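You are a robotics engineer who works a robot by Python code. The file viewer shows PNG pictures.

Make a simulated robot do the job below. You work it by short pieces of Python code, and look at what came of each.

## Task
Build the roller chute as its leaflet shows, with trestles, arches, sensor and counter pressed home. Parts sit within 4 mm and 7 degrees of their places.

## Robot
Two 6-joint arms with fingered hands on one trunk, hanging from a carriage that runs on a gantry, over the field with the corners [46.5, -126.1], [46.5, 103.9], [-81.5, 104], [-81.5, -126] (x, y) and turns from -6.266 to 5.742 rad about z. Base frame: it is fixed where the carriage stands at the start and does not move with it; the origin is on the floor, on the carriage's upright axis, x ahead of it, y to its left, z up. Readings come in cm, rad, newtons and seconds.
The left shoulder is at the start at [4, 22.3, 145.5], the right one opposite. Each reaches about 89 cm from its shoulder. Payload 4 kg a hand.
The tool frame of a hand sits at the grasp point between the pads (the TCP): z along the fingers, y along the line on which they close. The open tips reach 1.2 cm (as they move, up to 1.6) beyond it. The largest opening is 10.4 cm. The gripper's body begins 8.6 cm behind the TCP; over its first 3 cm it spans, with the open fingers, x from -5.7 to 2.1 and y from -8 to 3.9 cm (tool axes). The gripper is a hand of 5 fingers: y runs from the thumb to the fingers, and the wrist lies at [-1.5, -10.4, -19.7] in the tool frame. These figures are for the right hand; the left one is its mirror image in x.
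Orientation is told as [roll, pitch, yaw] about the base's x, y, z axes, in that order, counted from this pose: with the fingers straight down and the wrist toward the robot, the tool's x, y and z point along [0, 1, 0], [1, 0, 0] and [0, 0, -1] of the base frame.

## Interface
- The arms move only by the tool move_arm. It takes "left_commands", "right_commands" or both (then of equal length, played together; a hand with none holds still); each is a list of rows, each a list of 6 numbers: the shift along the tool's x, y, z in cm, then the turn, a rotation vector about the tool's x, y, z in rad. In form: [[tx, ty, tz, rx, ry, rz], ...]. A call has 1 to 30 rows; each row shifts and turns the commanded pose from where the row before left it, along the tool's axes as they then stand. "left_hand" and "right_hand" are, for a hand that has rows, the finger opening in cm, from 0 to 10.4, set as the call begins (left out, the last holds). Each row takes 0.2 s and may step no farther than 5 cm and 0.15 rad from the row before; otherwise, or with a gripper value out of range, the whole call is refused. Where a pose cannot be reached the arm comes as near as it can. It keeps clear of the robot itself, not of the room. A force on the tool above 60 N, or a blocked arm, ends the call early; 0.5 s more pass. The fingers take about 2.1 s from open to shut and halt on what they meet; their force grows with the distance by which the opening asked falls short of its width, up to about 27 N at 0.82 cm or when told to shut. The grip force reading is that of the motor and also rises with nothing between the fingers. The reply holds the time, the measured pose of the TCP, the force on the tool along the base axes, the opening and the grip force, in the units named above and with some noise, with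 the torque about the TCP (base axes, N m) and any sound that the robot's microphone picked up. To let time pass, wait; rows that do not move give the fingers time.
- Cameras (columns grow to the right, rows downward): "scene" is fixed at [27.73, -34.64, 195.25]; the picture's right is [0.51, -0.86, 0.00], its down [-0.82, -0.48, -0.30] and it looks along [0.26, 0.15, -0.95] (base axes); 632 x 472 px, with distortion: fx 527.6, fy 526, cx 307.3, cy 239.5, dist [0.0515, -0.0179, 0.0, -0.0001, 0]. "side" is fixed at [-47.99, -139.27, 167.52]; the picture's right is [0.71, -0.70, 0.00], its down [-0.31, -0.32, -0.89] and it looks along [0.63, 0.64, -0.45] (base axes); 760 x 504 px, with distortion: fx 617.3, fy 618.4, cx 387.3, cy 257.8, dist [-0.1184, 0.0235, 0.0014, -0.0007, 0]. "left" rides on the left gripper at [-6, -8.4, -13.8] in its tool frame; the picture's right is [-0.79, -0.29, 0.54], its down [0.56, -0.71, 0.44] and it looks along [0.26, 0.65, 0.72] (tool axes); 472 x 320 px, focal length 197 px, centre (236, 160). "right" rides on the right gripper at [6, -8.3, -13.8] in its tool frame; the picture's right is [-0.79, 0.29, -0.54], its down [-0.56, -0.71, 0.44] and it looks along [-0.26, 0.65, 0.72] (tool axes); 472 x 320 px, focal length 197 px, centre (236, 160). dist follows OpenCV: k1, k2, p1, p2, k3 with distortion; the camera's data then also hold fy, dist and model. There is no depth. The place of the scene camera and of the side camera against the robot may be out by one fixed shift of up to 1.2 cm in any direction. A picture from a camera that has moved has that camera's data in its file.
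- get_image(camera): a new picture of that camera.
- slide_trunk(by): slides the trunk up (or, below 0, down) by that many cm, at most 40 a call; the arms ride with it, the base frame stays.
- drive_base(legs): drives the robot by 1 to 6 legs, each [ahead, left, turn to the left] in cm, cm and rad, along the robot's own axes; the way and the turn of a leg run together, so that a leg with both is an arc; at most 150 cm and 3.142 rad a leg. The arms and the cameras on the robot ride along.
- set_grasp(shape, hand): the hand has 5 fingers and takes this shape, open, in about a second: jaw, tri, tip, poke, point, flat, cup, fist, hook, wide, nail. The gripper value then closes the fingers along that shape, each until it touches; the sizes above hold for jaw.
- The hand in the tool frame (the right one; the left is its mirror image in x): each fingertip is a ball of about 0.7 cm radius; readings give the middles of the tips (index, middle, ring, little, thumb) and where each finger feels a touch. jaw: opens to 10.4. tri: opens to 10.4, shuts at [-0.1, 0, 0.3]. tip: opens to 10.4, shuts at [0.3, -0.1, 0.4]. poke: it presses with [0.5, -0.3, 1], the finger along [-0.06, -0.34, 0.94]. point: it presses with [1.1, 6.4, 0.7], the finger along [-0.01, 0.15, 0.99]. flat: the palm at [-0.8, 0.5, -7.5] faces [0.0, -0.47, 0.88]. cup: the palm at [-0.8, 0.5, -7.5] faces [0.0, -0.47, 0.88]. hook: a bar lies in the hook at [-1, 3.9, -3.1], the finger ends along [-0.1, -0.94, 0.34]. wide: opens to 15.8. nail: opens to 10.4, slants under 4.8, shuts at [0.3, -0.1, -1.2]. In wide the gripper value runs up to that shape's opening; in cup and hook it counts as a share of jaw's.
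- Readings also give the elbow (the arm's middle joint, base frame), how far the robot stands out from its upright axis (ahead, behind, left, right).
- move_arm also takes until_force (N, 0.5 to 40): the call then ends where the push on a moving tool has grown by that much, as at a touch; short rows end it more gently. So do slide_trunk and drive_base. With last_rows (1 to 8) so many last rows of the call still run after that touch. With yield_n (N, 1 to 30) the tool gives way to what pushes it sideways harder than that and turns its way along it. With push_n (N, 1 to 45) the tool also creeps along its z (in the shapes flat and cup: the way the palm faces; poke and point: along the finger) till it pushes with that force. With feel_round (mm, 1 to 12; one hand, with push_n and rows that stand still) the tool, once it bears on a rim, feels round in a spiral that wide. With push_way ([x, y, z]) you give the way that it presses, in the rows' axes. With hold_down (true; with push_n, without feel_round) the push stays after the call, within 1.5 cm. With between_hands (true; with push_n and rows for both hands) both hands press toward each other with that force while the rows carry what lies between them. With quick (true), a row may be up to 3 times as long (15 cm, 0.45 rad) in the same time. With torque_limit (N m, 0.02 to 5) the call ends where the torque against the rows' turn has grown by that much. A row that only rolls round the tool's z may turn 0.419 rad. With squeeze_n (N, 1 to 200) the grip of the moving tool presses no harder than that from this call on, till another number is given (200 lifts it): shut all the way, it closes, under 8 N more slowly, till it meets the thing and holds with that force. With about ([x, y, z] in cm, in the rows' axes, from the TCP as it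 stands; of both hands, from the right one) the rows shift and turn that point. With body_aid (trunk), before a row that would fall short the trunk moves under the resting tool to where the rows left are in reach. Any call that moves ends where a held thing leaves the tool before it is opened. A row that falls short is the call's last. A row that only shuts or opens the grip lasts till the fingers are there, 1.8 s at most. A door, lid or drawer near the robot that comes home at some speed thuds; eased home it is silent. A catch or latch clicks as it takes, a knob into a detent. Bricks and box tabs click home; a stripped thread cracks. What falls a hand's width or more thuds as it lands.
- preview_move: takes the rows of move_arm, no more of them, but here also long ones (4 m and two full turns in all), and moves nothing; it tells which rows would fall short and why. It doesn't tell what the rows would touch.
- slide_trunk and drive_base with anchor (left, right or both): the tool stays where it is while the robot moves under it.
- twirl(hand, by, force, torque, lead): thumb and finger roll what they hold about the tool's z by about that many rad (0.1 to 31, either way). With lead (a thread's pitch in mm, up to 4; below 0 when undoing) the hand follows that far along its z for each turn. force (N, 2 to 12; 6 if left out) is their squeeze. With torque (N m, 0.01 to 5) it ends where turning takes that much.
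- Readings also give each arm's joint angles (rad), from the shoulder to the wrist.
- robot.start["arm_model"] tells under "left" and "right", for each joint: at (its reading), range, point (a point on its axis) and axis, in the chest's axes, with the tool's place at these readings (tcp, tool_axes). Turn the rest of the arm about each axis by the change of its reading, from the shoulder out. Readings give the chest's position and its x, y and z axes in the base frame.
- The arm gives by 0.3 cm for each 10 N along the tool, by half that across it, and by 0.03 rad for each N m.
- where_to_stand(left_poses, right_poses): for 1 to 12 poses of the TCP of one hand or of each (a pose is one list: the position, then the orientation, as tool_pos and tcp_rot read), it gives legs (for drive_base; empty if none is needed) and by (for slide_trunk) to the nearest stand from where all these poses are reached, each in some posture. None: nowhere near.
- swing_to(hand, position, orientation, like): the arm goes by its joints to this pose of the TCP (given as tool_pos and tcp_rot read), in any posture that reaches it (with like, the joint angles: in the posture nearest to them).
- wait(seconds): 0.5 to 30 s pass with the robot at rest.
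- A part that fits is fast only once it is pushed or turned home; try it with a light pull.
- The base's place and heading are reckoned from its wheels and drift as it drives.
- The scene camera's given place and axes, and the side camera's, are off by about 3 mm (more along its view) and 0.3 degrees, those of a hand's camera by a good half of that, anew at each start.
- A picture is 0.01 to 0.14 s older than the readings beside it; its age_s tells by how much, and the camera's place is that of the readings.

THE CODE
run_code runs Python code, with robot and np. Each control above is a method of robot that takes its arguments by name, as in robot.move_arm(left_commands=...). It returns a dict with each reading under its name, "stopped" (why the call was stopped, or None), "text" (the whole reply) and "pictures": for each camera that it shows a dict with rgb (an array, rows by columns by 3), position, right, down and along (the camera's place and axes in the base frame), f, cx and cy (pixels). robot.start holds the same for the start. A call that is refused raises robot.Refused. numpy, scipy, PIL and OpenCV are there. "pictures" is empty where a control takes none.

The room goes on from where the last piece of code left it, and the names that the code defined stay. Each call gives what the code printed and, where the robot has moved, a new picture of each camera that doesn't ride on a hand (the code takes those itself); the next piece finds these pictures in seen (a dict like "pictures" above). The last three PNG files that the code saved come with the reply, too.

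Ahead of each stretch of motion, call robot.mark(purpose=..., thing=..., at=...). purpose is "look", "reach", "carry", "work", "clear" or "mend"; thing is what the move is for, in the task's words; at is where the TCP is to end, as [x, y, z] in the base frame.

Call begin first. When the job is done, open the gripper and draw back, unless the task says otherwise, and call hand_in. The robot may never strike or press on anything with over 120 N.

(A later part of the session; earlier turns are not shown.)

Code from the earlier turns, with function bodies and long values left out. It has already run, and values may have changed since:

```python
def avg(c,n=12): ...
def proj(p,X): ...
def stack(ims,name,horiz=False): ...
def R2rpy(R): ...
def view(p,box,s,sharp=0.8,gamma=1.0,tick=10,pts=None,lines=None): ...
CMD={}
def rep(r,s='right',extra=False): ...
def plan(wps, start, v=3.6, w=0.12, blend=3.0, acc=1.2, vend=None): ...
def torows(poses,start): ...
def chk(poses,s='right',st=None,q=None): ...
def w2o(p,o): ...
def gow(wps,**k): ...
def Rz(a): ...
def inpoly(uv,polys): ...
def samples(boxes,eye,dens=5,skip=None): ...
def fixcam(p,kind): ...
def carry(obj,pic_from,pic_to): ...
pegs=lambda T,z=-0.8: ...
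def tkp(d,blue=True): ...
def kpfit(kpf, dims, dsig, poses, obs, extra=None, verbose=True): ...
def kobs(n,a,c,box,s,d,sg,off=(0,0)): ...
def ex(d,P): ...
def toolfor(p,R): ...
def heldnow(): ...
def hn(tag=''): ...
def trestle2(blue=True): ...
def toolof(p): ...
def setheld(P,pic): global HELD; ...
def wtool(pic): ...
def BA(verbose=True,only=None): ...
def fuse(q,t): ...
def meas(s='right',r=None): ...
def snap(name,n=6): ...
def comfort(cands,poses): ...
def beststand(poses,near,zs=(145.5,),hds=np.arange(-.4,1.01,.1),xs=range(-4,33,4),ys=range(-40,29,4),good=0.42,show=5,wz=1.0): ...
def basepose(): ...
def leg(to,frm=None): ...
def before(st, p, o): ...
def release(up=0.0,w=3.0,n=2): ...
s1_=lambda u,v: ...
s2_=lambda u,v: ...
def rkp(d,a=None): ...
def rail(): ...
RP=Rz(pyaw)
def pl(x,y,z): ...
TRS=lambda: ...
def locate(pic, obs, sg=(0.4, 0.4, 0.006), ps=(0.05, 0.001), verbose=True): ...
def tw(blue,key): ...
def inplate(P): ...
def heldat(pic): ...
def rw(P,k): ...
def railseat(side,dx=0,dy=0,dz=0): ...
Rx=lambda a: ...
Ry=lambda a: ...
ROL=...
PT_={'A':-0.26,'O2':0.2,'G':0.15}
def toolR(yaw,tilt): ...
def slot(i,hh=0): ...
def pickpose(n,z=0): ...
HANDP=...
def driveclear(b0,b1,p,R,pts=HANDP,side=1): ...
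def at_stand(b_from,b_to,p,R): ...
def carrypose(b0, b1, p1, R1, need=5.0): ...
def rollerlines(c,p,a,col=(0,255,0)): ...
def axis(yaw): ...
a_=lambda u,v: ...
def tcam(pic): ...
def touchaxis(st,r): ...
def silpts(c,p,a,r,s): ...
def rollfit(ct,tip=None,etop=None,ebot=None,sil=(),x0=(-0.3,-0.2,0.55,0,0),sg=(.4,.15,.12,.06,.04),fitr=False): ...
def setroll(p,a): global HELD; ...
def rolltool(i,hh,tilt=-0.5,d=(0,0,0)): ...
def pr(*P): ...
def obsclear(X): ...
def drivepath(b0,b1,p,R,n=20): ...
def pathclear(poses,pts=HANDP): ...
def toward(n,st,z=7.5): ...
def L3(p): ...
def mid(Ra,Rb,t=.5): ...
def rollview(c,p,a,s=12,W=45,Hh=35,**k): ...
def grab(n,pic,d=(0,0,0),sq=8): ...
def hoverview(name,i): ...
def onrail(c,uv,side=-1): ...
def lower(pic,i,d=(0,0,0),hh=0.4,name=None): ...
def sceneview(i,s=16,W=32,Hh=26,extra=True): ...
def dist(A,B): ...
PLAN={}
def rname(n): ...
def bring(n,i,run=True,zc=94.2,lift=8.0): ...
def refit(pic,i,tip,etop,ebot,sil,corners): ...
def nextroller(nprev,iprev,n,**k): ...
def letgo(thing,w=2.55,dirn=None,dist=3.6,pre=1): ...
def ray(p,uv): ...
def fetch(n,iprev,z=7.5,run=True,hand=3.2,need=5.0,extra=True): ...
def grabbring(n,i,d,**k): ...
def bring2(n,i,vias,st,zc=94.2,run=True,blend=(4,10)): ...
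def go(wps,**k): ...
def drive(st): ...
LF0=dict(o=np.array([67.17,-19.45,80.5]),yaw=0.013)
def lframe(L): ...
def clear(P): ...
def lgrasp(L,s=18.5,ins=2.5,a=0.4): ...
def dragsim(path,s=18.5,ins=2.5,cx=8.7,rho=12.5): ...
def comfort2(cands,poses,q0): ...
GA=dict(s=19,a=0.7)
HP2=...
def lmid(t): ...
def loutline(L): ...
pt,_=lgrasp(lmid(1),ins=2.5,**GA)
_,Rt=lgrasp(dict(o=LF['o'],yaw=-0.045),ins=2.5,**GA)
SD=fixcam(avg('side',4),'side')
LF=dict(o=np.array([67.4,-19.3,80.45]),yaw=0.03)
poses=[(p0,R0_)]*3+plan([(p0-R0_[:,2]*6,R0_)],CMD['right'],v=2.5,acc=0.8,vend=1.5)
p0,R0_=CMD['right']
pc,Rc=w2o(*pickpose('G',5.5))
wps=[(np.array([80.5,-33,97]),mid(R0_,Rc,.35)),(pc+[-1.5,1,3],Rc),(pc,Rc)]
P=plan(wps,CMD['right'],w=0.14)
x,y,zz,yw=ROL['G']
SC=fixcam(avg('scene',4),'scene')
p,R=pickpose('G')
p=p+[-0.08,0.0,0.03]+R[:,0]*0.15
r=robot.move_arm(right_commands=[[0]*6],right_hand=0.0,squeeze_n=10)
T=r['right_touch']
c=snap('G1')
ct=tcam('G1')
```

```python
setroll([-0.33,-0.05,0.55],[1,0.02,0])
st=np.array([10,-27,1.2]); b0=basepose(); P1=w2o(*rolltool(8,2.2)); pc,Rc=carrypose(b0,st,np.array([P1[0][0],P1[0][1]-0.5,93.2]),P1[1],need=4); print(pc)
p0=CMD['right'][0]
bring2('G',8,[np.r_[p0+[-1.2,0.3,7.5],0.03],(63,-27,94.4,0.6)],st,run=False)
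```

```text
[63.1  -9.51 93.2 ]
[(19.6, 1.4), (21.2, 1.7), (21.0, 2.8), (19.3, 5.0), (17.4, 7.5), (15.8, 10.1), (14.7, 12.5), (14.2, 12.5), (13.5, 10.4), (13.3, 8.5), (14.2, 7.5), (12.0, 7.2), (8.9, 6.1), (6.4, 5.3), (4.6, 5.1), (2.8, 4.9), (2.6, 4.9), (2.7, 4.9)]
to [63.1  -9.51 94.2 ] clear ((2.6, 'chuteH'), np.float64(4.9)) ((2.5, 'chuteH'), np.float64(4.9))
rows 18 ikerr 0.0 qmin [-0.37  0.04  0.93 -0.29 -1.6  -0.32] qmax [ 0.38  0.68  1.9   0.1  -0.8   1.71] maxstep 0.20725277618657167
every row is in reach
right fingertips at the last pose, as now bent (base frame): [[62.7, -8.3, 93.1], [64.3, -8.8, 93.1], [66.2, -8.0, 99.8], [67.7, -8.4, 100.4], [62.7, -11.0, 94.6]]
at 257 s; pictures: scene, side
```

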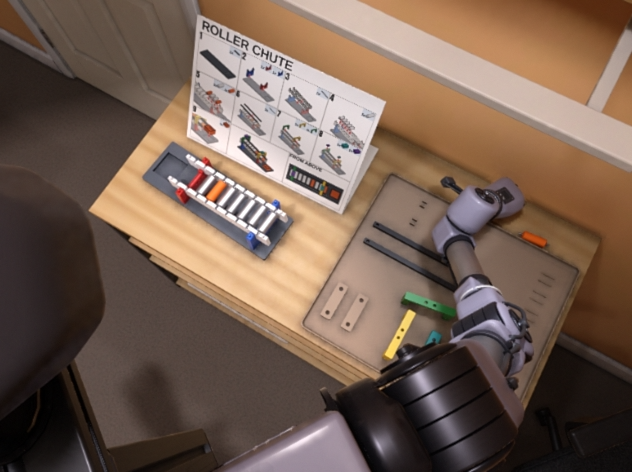

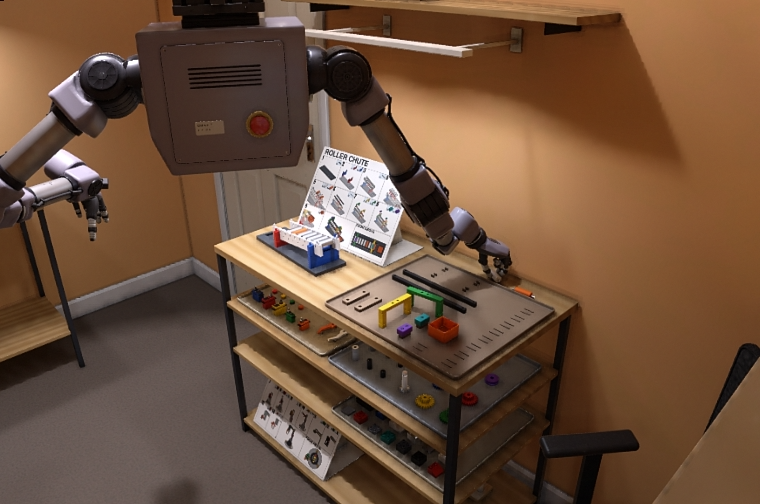

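```python
robot.mark(purpose='carry',thing='silver roller',at=L3(w2o(*rolltool(8,0.5))[0]))
p0,R0_=CMD['right']
r=go([(p0+[0,0,1.2],R0_)],v=0.6,acc=0.3,vend=0.6); T=r['right_touch']; print(T)
assert r['right_width']>1.2 and np.mean([t[2] for t in T if t])<0.6
c=bring2('G',8,[np.r_[p0+[-1.2,0.3,7.5],0.03],(63,-27,94.4,0.6)],st)
```

```text
t 258.0 stop None pos [86.27, -47.39, 82.8] rot [-0.005, -0.123, -0.459] F [0.2, -0.9, -0.4] T [-0.03, -0.01, 0.01] w 1.31 g 10.2 q [-0.08  0.56  0.93 -0.28 -0.81  1.71]
    right_touch [[0.71, 0.98, 0.53], [-0.99, 0.91, 0.49], None, None, [-0.07, -0.93, 0.39]]
    right joints allow a turn about the tool's z of [0.873, -0.873]
   err mm [ 0.78 -0.29  1.42] mrad [-2.79 -0.99 -1.57]
[[0.71, 0.98, 0.53], [-0.99, 0.91, 0.49], None, None, [-0.07, -0.93, 0.39]]
[(20.5, 1.4), (21.5, 1.8), (20.7, 3.3), (18.8, 5.6), (17.0, 8.1), (15.5, 10.6), (14.5, 12.8), (14.2, 12.1), (13.4, 10.2), (13.3, 8.2), (14.4, 7.5), (11.8, 7.1), (8.7, 6.0), (6.3, 5.3), (4.5, 5.1), (2.8, 4.9), (2.6, 4.9), (2.7, 4.9)]
to [63.09 -9.51 94.2 ] clear ((2.6, 'chuteH'), np.float64(4.9)) ((2.5, 'chuteH'), np.float64(4.9))
rows 18 ikerr 0.0 qmin [-0.37  0.04  1.   -0.25 -1.6  -0.32] qmax [ 0.38  0.68  1.9   0.1  -0.85  1.7 ] maxstep 0.19504176612163837
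every row is in reach
right fingertips at the last pose, as now bent (base frame): [[62.7, -8.4, 93.1], [64.3, -8.9, 93.1], [66.4, -7.6, 100.2], [68.0, -8.1, 100.6], [62.8, -11.0, 94.6]]
t 262.0 stop None pos [63.12, -9.54, 94.14] rot [0.002, 0.503, 1.325] F [-0.7, 0.1, 0.0] T [0.01, -0.02, 0.01] w 1.31 g 9.7 q [ 0.38  0.04  1.35  0.09 -1.6  -0.33]
    right_touch [[0.69, 1.0, 0.56], [-1.05, 0.95, 0.46], None, None, [0.03, -1.02, 0.35]]
    right joints allow a turn about the tool's z of [1.92, -1.047]
   err mm [ 0.52 -0.66  0.57] mrad [-4.23 -6.55  1.42]
t 263.3 stop None pos [54.96, 8.78, 94.08] rot [0.004, 0.501, 1.521] F [-0.2, 0.5, 0.1] T [0.0, 0.0, 0.0] w 1.31 g 9.9 q [ 0.38  0.04  1.35  0.09 -1.6  -0.33]
    right_touch [[0.67, 1.01, 0.6], [-0.99, 0.92, 0.49], None, None, [0.03, -0.97, 0.36]]
base [ 10.03 -27.02   1.2 ]
t 265.6 stop None pos [56.13, 12.09, 89.3] rot [0.011, 0.498, 1.523] F [0.3, 0.1, 0.9] T [0.02, -0.02, 0.0] w 1.31 g 10.0 q [ 0.51  0.03  0.99  0.09 -1.37 -0.34]
    right_mean force [0.02, 0.07, -0.17]
    right_touch [[0.77, 1.07, 0.53], [-0.99, 0.86, 0.46], None, None, [-0.03, -1.0, 0.43]]
    right joints allow a turn about the tool's z of [1.396, -0.524]
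   err mm [ 0.46 -0.34 -0.35] mrad [ 3.78 -0.05 -4.01]
[[0.77, 1.07, 0.53], [-0.99, 0.86, 0.46], None, None, [-0.03, -1.0, 0.43]]
rel slot [0.05 0.19 2.15] axis [-1.  0.  0.]
at 266 s; pictures: scene, side, a.png
```

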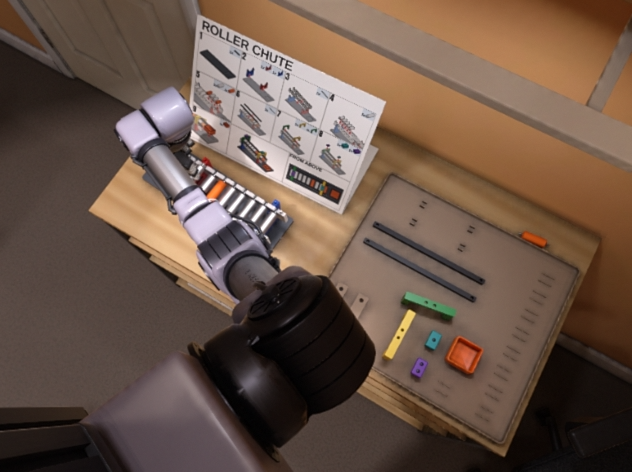

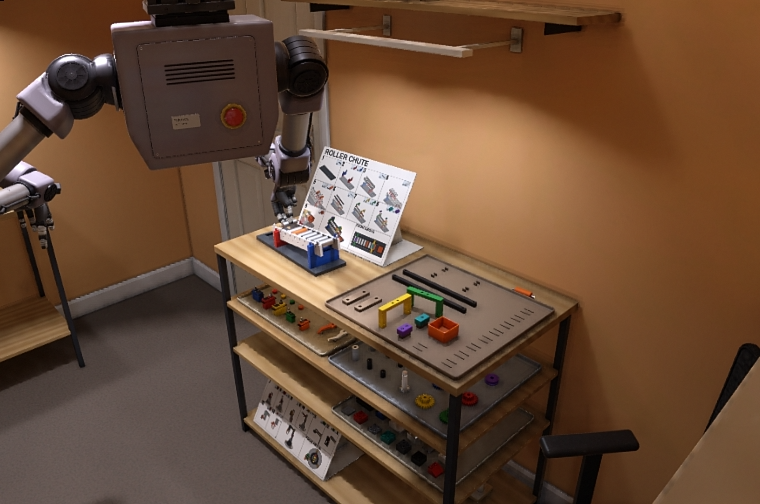

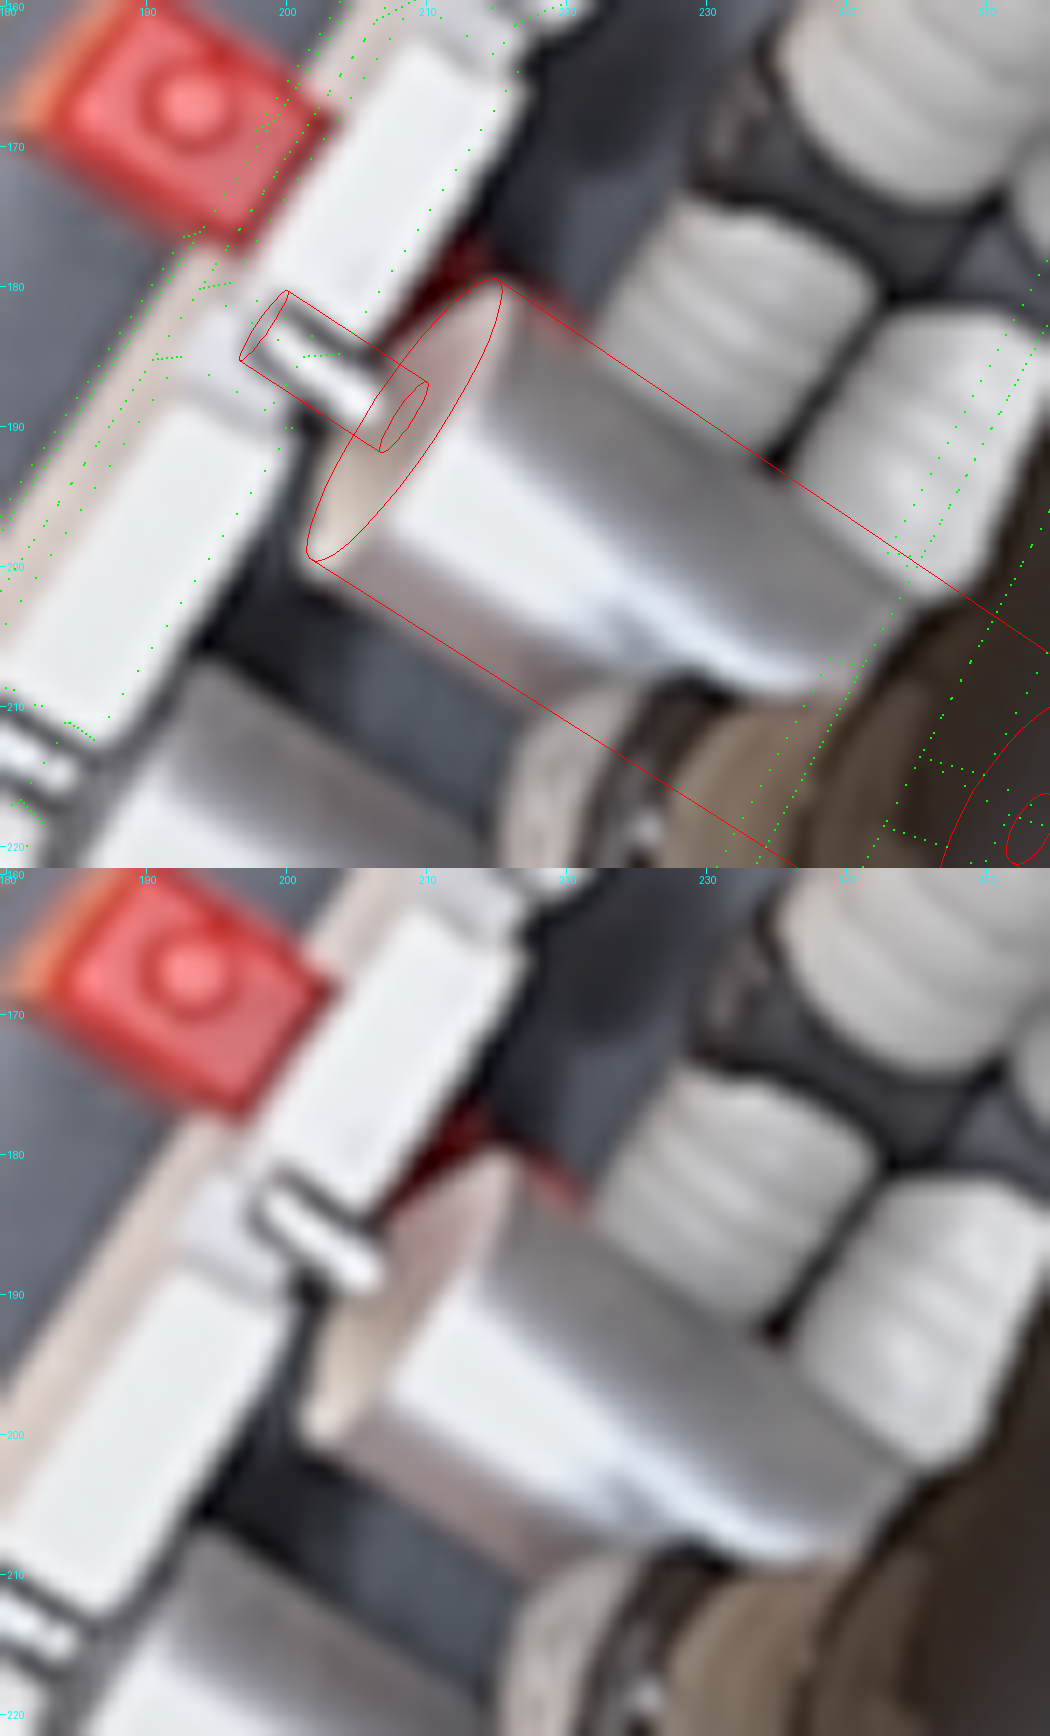

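```python
d=refit('G2',8,(198,183.5),(216.3,180),(201.3,200.3),[(221.5,185),(234.5,193.7),(246,202.3),(205,202),(217,210.5)],[(217.3,165.5),(201,191.3),(192.3,187.5),(186.7,212.8)])
c=lower('G2',8,d+[-0.05,-0.0,0],hh=0.42); sceneview(8,s=10)
view(c,(180,160,255,222),10,gamma=0.8).save('a.png')
```

```text
centre [-0.34 -0.17  0.51] axis [ 1.    0.03 -0.01] r 1.0 pl 3.52 res [ 0.6 -0.3 -1.2  0.3  0.3 -0.1 -0.5  0.  -0.8 -0.6  0.2]
corners [[0.53, 8.89, -0.31], [0.53, 7.88, -0.34], [-0.32, 7.83, -0.47], [0.48, 7.1, 0.27]] d [ 0.09 -0.03] [0.02 0.07]
rel slot [0.06 0.1  2.24] axis [-1.    0.02 -0.  ]
t 267.0 stop None pos [56.1, 11.89, 87.51] rot [0.016, 0.501, 1.547] F [-0.1, 0.0, 0.4] T [0.02, -0.01, -0.02] w 1.31 g 10.4 q [ 0.53  0.03  0.9   0.09 -1.31 -0.37]
    right_touch [[0.72, 0.87, 0.57], [-0.99, 0.88, 0.52], None, None, [0.08, -0.95, 0.41]]
    right joints allow a turn about the tool's z of [1.396, -0.524]
   err mm [ 0.19 -1.32  0.15] mrad [-1.56  2.68  1.93]
rel slot [ 0.07 -0.12  0.43] axis [-1. -0.  0.]
at 267 s; pictures: scene, side, c.png, b.png, a.png
```

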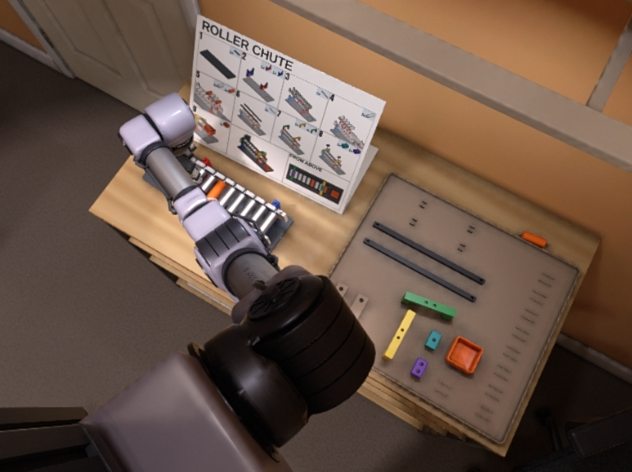

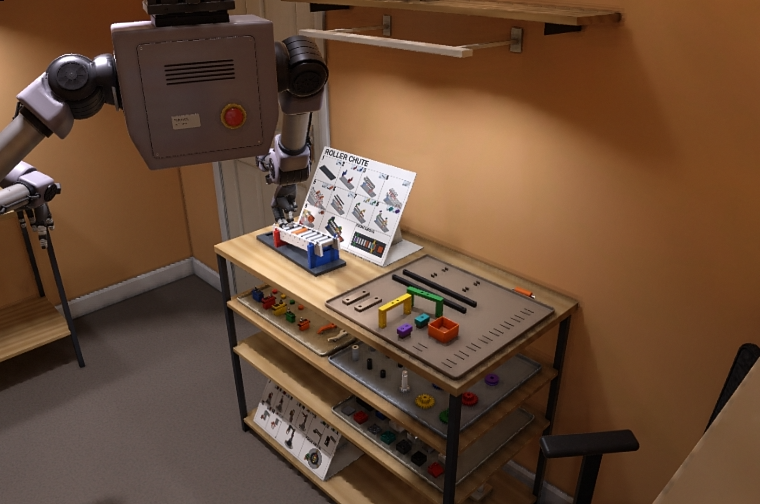

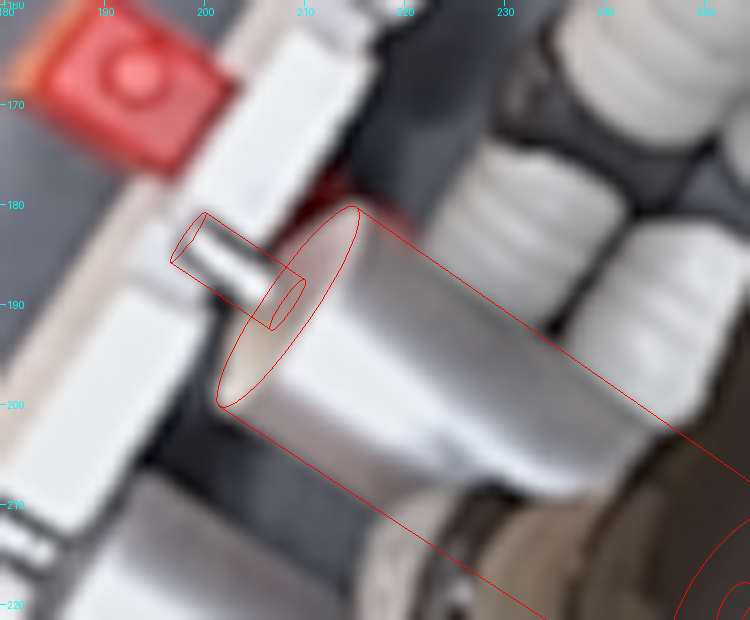

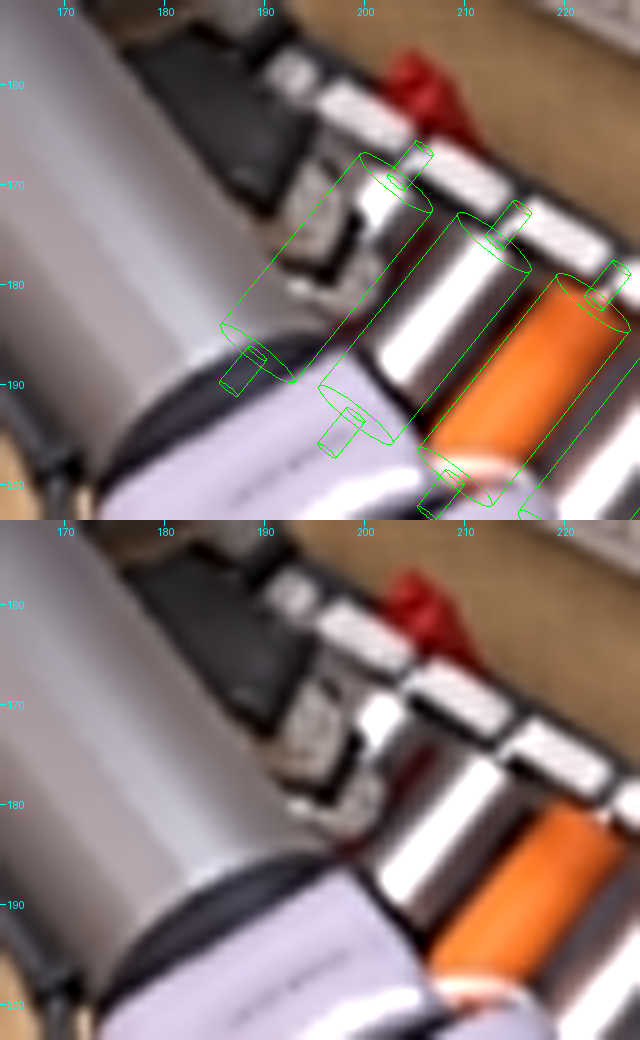

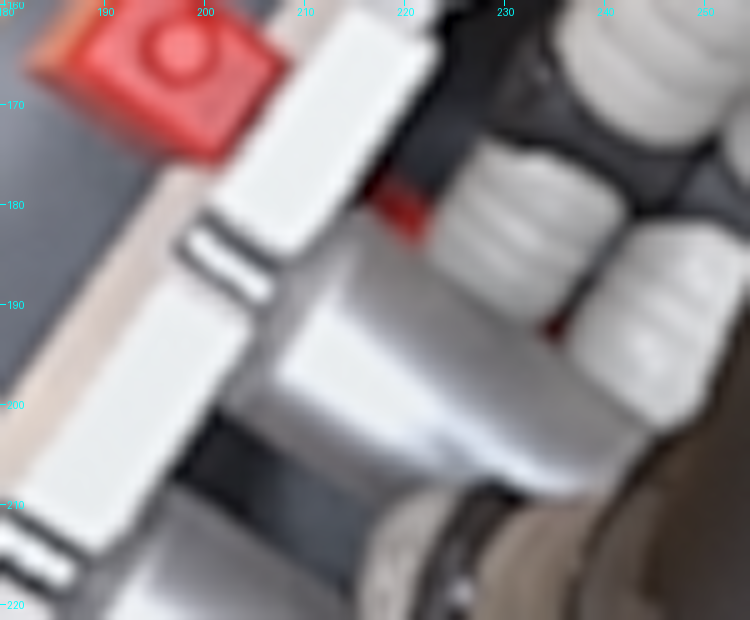

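```python
letgo('silver roller'); c=snap('G4'); imA=rollview(c,slot(8,0),RP[:,0],s=7,W=60,Hh=40,gamma=0.8); imA.save('a.png')
PT_['O2']=-0.25; ROL['O2']=(83.72,-59.55,81.05,0.08)
for st in([12,-32,.9],[16,-32,.9],[16,-32,.8],[16,-28,.8],[18,-28,.9],[20,-28,.8],[16,-36,1.0],[16,-32,1.0]): print(st,comfort(np.array([st+[145.5]]),pr(pickpose('O2'),pickpose('O2',7))).round(2))
PLAN['O2']=np.array([16,-32,.9])
fetch('O2',8,z=6,run=False)
```

```text
t 269.4 stop None pos [56.1, 13.21, 90.89] rot [0.015, 0.503, 1.547] F [-0.1, -0.2, 0.3] T [0.0, -0.04, 0.04] w 2.68 g 0.1 q [ 0.55  0.02  0.99  0.09 -1.41 -0.36]
    right joints allow a turn about the tool's z of [1.396, -0.524]
[12, -32, 0.9] [[0.34 0.45]]
[16, -32, 0.9] [[0.38 0.35]]
[16, -32, 0.8] [[0.48 0.54]]
[16, -28, 0.8] [[0.44 0.46]]
[18, -28, 0.9] [[0.31 0.21]]
[20, -28, 0.8] [[0.39 0.36]]
[16, -36, 1.0] [[0.33 0.26]]
[16, -32, 1.0] [[0.27 0.16]]
to [ 79.07 -43.44  87.35] clear ((2.6, 'chuteH'), np.float64(4.7)) ((17.3, 'green'), np.float64(5.1)) via [ 62.98 -21.    94.3 ]
rows 20 ikerr 10.72 qmin [-1.15  0.04  1.01 -1.18 -1.6  -0.33] qmax [0.5  1.44 2.03 0.49 0.2  3.  ] maxstep 0.5579120796654158
right hand would fall short: row 14, 15 (row 14: joint 1 at its end (1 is at the shoulder); short by 3.5 cm and 0.052 rad; another posture of the arm reaches the last pose; with body_aid the robot looks for a place from which the rows are in reach)
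right fingertips at the last pose, as now bent (base frame): [[80.7, -42.1, 86.7], [81.4, -43.7, 86.7], [80.9, -45.6, 93.2], [81.5, -47.1, 93.9], [77.3, -44.2, 87.9]]
at 269 s; pictures: scene, side, a.png
```

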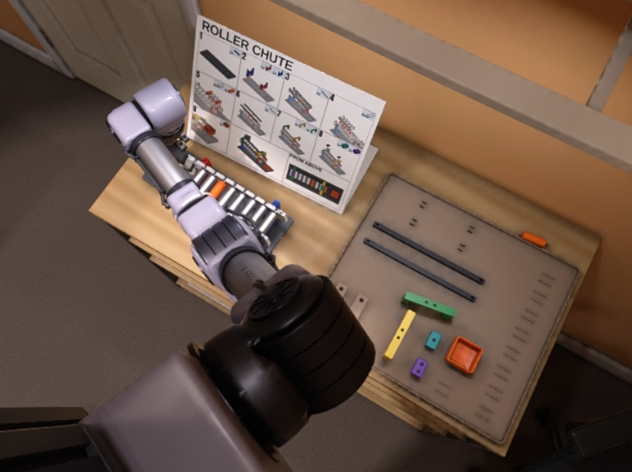

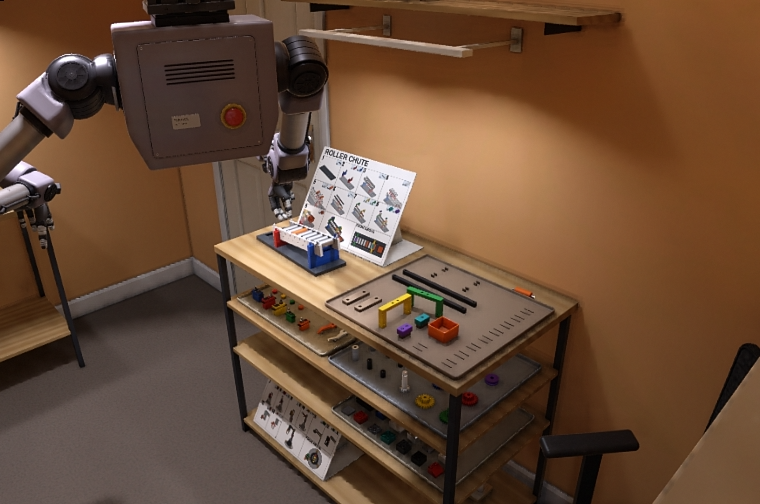

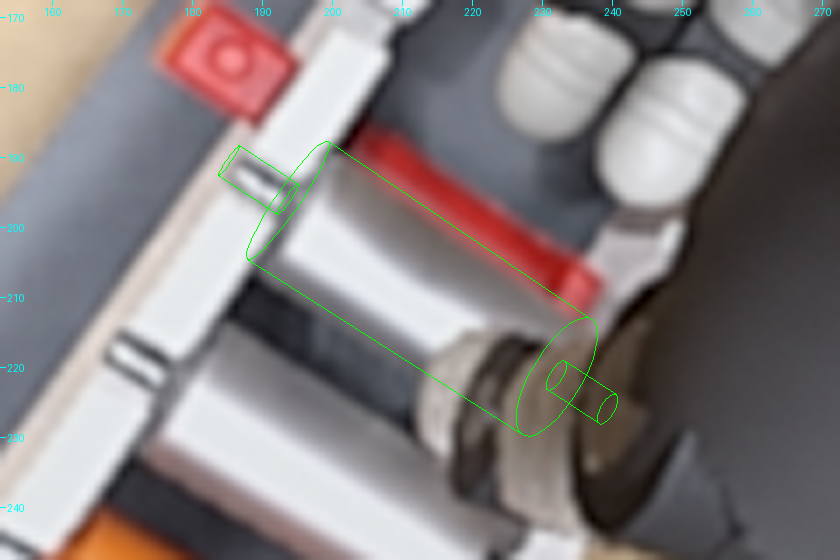

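```python
def trip(wA,st,wB,run=True,hand=None,pts=HANDP,skip=2,blendA=4,blendB=5,minl=3.0,mino=1.4,endskip=0,hold=2,vend=0.6,w=0.14,v=3.6):
    # arm path wA (odometry frame, here), drive to st, arm path wB (function of the pose after the drive, or list)
    st=np.array(st,float); b0=basepose(); PA=plan(wA,CMD['right'],w=w,v=v,blend=blendA) if wA else [CMD['right']]; D=drivepath(b0,st,*PA[-1])
    PB=plan(wB(*D[-1]) if callable(wB) else wB,D[-1],w=w,v=v,blend=blendB)
    QA,eA=chk(PA); QB,eB=chk(PB,st=st,q=QA[-1]); Q=np.r_[QA,QB]
    cA=pathclear(PA[min(skip,len(PA)-1):],pts); cD=pathclear(D,pts); cB=pathclear(PB[:len(PB)-endskip],pts)
    print('after drive',D[-1][0],'rows',len(PA),len(PB),'ik',round(eA,2),round(eB,2),Q.min(0),Q.max(0),'step',np.abs(np.diff(Q,axis=0)).max().round(2),'clear',cA,cD,cB)
    if not run: return
    assert max(eA,eB)<.3 and min(cA[0][0],cD[0][0],cB[0][0])>=mino and min(cA[1],cD[1],cB[1])>=minl
    if wA: go(wA,hand=hand,w=w,v=v,blend=blendA)
    drive(st)
    return go(wB(*CMD['right']) if callable(wB) else wB,w=w,v=v,blend=blendB,hold=hold,vend=vend)
p0,R0_=CMD['right']; pg,Rg=w2o(*pickpose('O2',5.5)); st=[16,-32,0.8]
RA_=mid(R0_,Rz(0.4)@Rg,.55)
wA=[(np.array([56,6,94.0]),mid(R0_,RA_,.2)),(np.array([58,-11,94.3]),RA_)]
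wB=[(pg+[-1.5,1.5,3],Rg),(pg,Rg)]
trip(wA,st,wB,run=False)
```

```text
after drive [ 66.41 -35.88  94.3 ] rows 9 11 ik 0.0 0.0 [-0.54  0.04  1.09  0.09 -1.6  -0.34] [ 0.49  1.    2.02  0.78 -0.69  0.86] step 0.2 clear ((2.4, 'chuteH'), np.float64(9.3)) ((2.6, 'chuteH'), np.float64(5.9)) ((10.8, 'green'), np.float64(1.5))
at 269 s; pictures: none, as the robot has not moved
```

```python
robot.mark(purpose='reach',thing='orange roller',at=L3(w2o(*pickpose('O2'))[0]))
r=trip(wA,st,wB,hand=3.0,minl=1.2)
c=snap('kO2',10); x,y,zz,yw=ROL['O2']; print(wtool('kO2')[0])
rim=[(np.array([[X,Y,Z] for Y in np.arange(-70,-48,1.)]),col) for X,Z,col in((82.3,80.85,(255,0,0)),(81.9,80.85,(0,0,255)))]
u,v=proj(c,[x,y,zz])[0]; box=(int(u-55),int(v-40),int(u+45),int(v+40))
stack([view(c,box,11,gamma=.7,lines=rollerlines(c,np.array([x,y,zz]),axis(yw))+rim),view(c,box,11,gamma=.7)],'a.png')
sceneview(8,s=8)
```

```text
after drive [ 66.41 -35.88  94.3 ] rows 9 11 ik 0.0 0.0 [-0.54  0.04  1.09  0.09 -1.6  -0.34] [ 0.49  1.    2.02  0.78 -0.69  0.86] step 0.2 clear ((2.4, 'chuteH'), np.float64(9.3)) ((2.6, 'chuteH'), np.float64(5.9)) ((10.8, 'green'), np.float64(1.5))
t 271.7 stop None pos [58.18, -10.92, 94.48] rot [-0.034, 0.365, 0.954] F [-0.6, -1.7, -0.8] T [-0.03, 0.0, 0.0] w 3.0 g 0.1 q [-0.3   0.47  2.02  0.3  -1.43  0.43]
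    right joints allow a turn about the tool's z of [1.396, -1.92]
   err mm [2.19 0.52 1.54] mrad [-0.45 -3.68  7.63]
t 273.4 stop None pos [66.67, -36.07, 94.38] rot [-0.031, 0.365, 0.555] F [0.4, 0.3, 1.3] T [-0.01, -0.02, -0.03] w 3.0 g 0.0 q [-0.3   0.47  2.02  0.3  -1.43  0.43]
base [ 15.96 -32.14   0.8 ]
t 276.4 stop None pos [84.11, -59.39, 86.93] rot [-0.001, 0.255, 0.084] F [0.7, -0.1, 0.9] T [-0.03, -0.04, 0.03] w 3.0 g 0.0 q [-0.31  0.89  1.22  0.78 -0.7   0.55]
    right_mean force [-0.03, -0.17, -0.27]
    right joints allow a turn about the tool's z of [1.571, -0.698]
   err mm [ 1.66 -0.13  0.46] mrad [-2.35  0.46  1.29]
[ 84.06 -59.55  86.89]
at 276 s; pictures: scene, side, a.png, b.png
```

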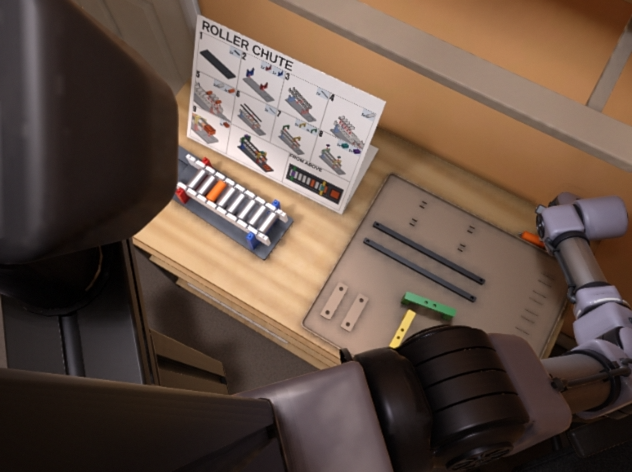

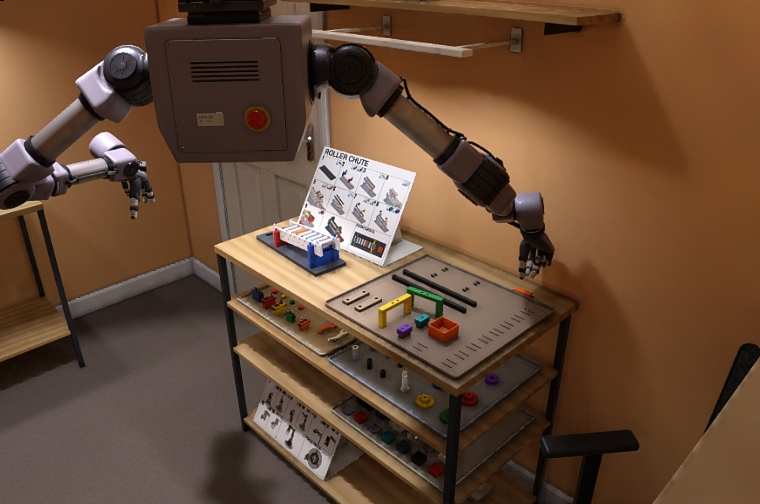

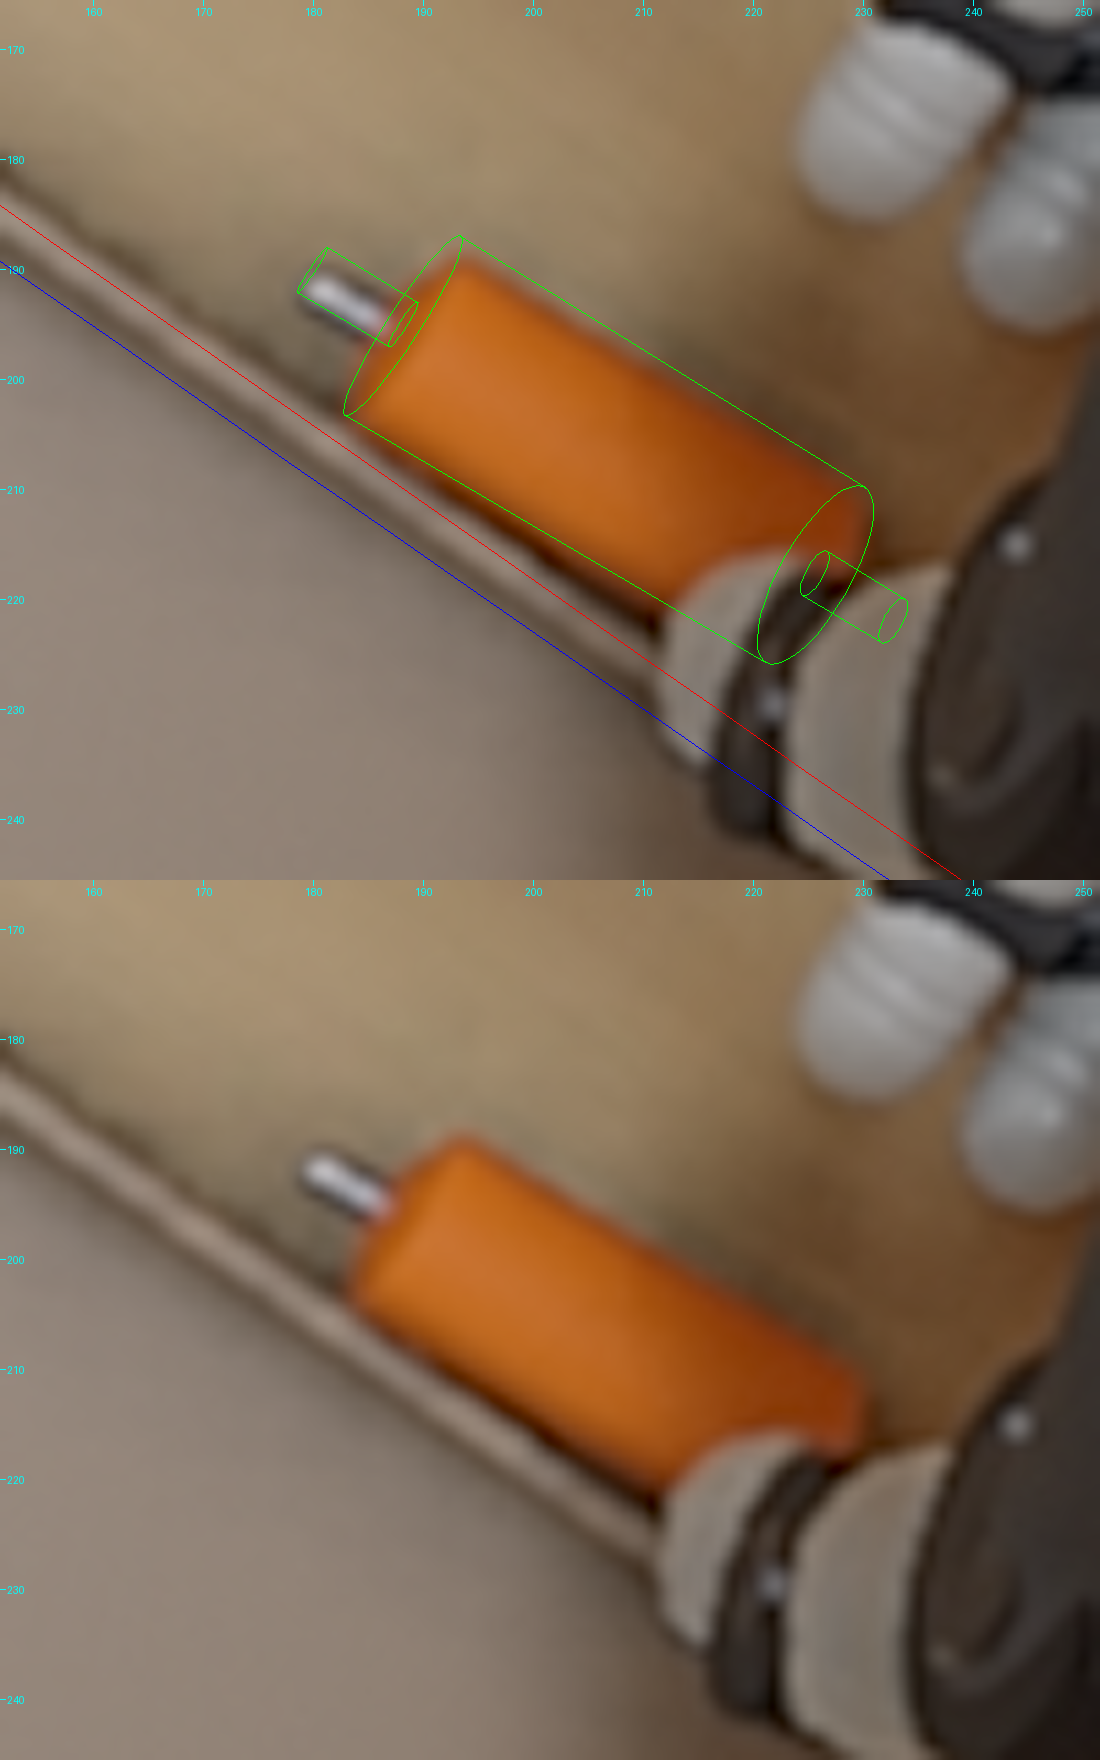

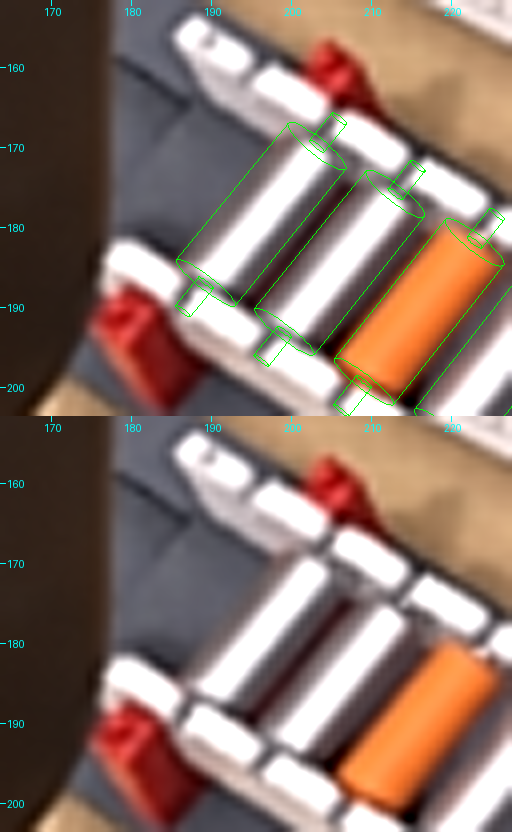

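```python
CMD['right']=w2o(*wtool('kO2')); R=toolR(0.08,-0.255); pc_=np.array([83.6,-59.58,81.05])
p=pc_-R@np.array([-0.2,0.08,0.35+0.18])
r=gow([(p+[0,0,1.3],R)],v=2.6,acc=0.9,vend=1.0)
r=gow([(p,R)],v=0.3,acc=0.3,until_force=2.5)
r=robot.move_arm(right_commands=[[0]*6],right_hand=0.0,squeeze_n=9); rep(r)
T=r['right_touch']; setroll([-0.2,(T[0][1]+T[1][1])/4+T[4][1]/2,0.55],[1,0.0,0])
c=snap('O21'); ct=tcam('O21'); print(wtool('O21')[0],p)
stack([view(ct,(180,160,255,222),12,gamma=0.7,lines=rollerlines(ct,HELD[0],HELD[1][:,0],(255,0,0))),view(ct,(180,160,255,222),12,gamma=0.7)],'a.png')
```

```text
t 277.9 stop None pos [83.75, -59.37, 82.79] rot [0.001, 0.257, 0.082] F [-0.5, 0.4, 0.4] T [-0.02, 0.01, 0.01] w 3.0 g 0.2 q [-0.18  0.78  1.04  0.76 -0.67  0.41]
    right joints allow a turn about the tool's z of [1.396, -0.349]
   err mm [-0.32 -0.18 -0.81] mrad [ 0.39  0.25 -0.34]
t 279.8 stop stopped in row 5 (right hand): the force on the tool changed by as much as was asked; the commanded pose now lies on the row's line, as far along as the tool got pos [83.64, -59.25, 81.67] rot [0.001, 0.255, 0.082] F [-0.3, -0.4, -0.3] T [0.05, -0.05, -0.03] w 3.11 g 0.0 q [-0.14  0.75  0.98  0.75 -0.65  0.36]
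    right_touch [[0.92, 2.34, 1.21], None, None, None, None]
    right joints allow a turn about the tool's z of [1.222, -0.349]
    stopped in row 5 (right hand) the force on the tool changed by as much as was asked; the commanded pose now lies on the row's line, as far along as the tool got
t 281.7 stop None pos [83.77, -59.38, 81.78] rot [0.001, 0.257, 0.084] F [1.3, 0.7, 2.9] T [0.0, 0.04, 0.0] w 1.76 g 4.5 q [-0.14  0.75  0.98  0.76 -0.65  0.36]
    right_mean force [0.55, 0.07, 1.42]
    right_touch [[0.66, 0.86, 0.63], [-0.92, 0.65, 0.6], None, None, [-0.05, -1.16, 0.56]]
    right joints allow a turn about the tool's z of [1.222, -0.349]
[ 83.65 -59.4   81.8 ] [ 83.64 -59.38  81.58]
at 282 s; pictures: scene, side, a.png
```

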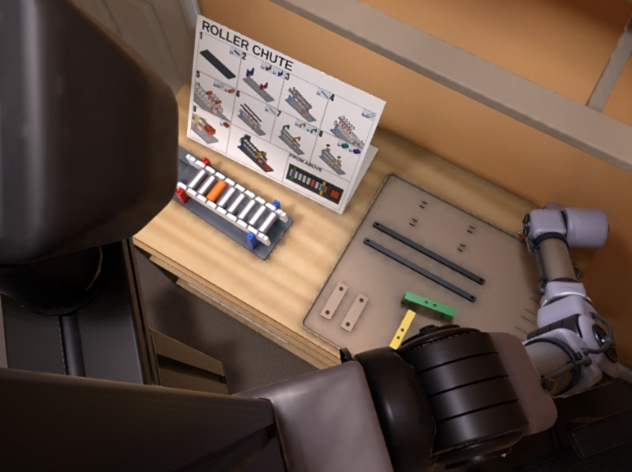

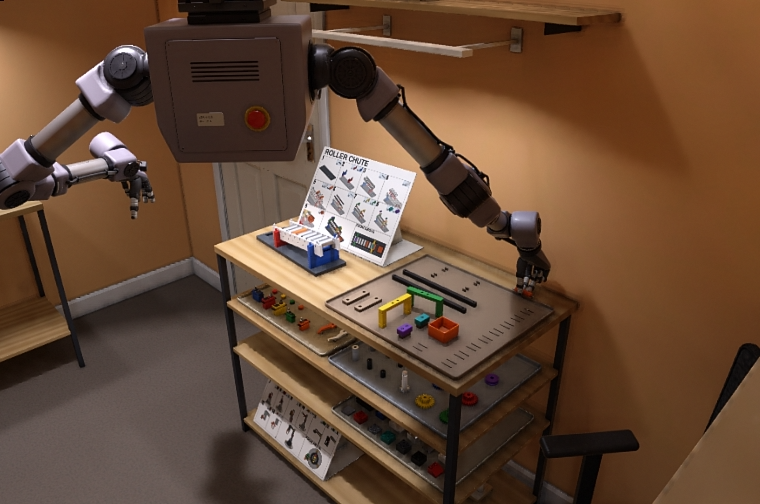

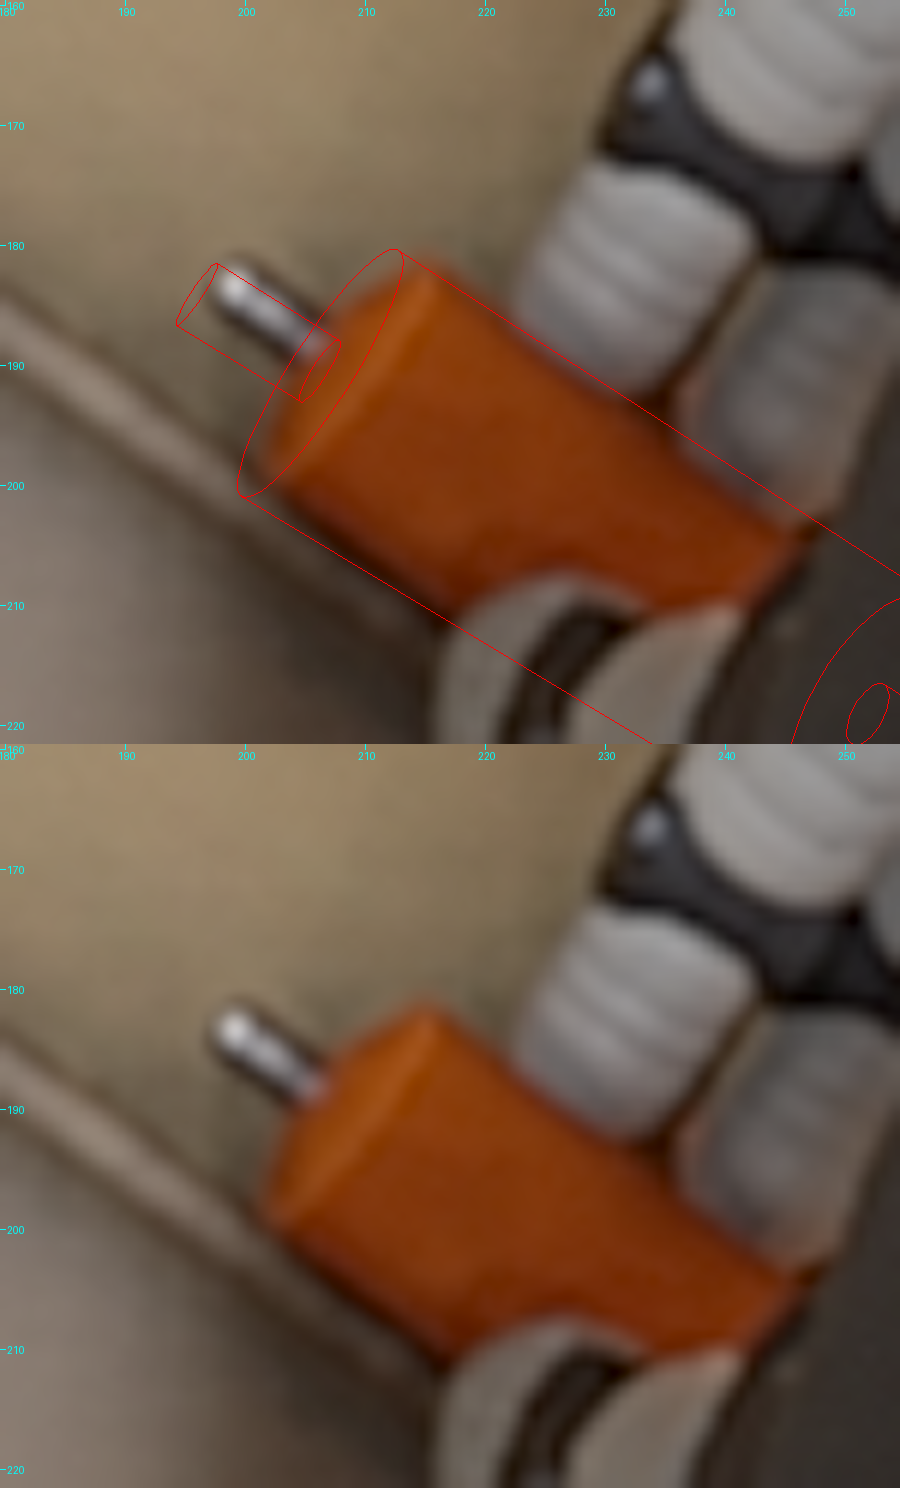

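```python
robot.mark(purpose='reach',thing='orange roller',at=L3(CMD['right'][0]-[0,0,.3]))
r=robot.move_arm(right_commands=[[0]*6],right_hand=2.15); rep(r); print(r['right_fingertips'])
p0,R0_=CMD['right']=meas(); R1=R0_@Rx(-0.045); piv=np.array([0,1.7,0.9]); p1=p0+R0_@piv-R1@piv
print(R2rpy(R1),p1-p0)
r=go([(p1+[0.05,0,-0.3],R1)],v=0.12,acc=0.12,w=0.02,until_force=2.5); print(r.get('right_touch'))
r=robot.move_arm(right_commands=[[0]*6],right_hand=0.0,squeeze_n=9); rep(r); print(r['right_fingertips'])
T=r['right_touch']; setroll([-0.4,(T[0][1]+T[1][1])/4+T[4][1]/2,0.58],[1,0.03,0])
c=snap('O21'); ct=tcam('O21'); print(wtool('O21')[0],p)
stack([view(ct,(180,160,255,222),12,gamma=0.7,lines=rollerlines(ct,HELD[0],HELD[1][:,0],(255,0,0)))],'a.png')
```

```text
t 282.6 stop None pos [83.72, -59.39, 81.74] rot [0.001, 0.257, 0.082] F [1.7, 0.4, 2.8] T [-0.03, 0.02, 0.03] w 2.07 g 0.0 q [-0.14  0.75  0.98  0.75 -0.65  0.36]
    right_mean force [1.31, 0.59, 2.19]
    right_touch [None, None, None, None, [0.02, -1.58, 0.67]]
    right joints allow a turn about the tool's z of [1.222, -0.349]
[[0.73, 1.58, 0.39], [-1.06, 1.47, 0.38], [-2.67, -0.51, -6.08], [-4.14, -0.81, -6.72], [-0.02, -1.63, 0.08]]
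[-0.    0.21  0.08] [-0.06 -0.   -0.07]
t 283.8 stop stopped in row 4 (right hand): the force on the tool changed by as much as was asked; the commanded pose now lies on the row's line, as far along as the tool got pos [83.74, -59.33, 81.77] rot [0.004, 0.233, 0.084] F [0.1, 0.5, 3.4] T [-0.01, 0.01, 0.01] w 2.08 g 0.1 q [-0.16  0.75  0.99  0.74 -0.63  0.39]
    right_touch [None, None, None, None, [-0.04, -1.57, 0.81]]
    right joints allow a turn about the tool's z of [1.222, -0.175]
    stopped in row 4 (right hand) the force on the tool changed by as much as was asked; the commanded pose now lies on the row's line, as far along as the tool got
[None, None, None, None, [-0.04, -1.57, 0.81]]
t 285.1 stop None pos [83.83, -59.29, 81.9] rot [-0.003, 0.221, 0.084] F [1.3, -0.2, 5.0] T [0.03, 0.0, 0.02] w 1.49 g 5.4 q [-0.17  0.75  1.    0.72 -0.62  0.41]
    right_mean force [0.89, 0.46, 4.25]
    right_touch [[0.76, 0.81, 0.43], [-1.04, 0.71, 0.64], None, None, [-0.04, -1.29, 0.6]]
    right joints allow a turn about the tool's z of [1.222, -0.175]
[[0.67, 1.32, 0.46], [-0.96, 1.23, 0.4], [-2.5, -0.73, -6.14], [-4.21, -0.95, -6.64], [0.05, -1.51, 0.21]]
[ 83.68 -59.34  81.9 ] [ 83.64 -59.38  81.58]
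at 285 s; pictures: scene, side, a.png
```

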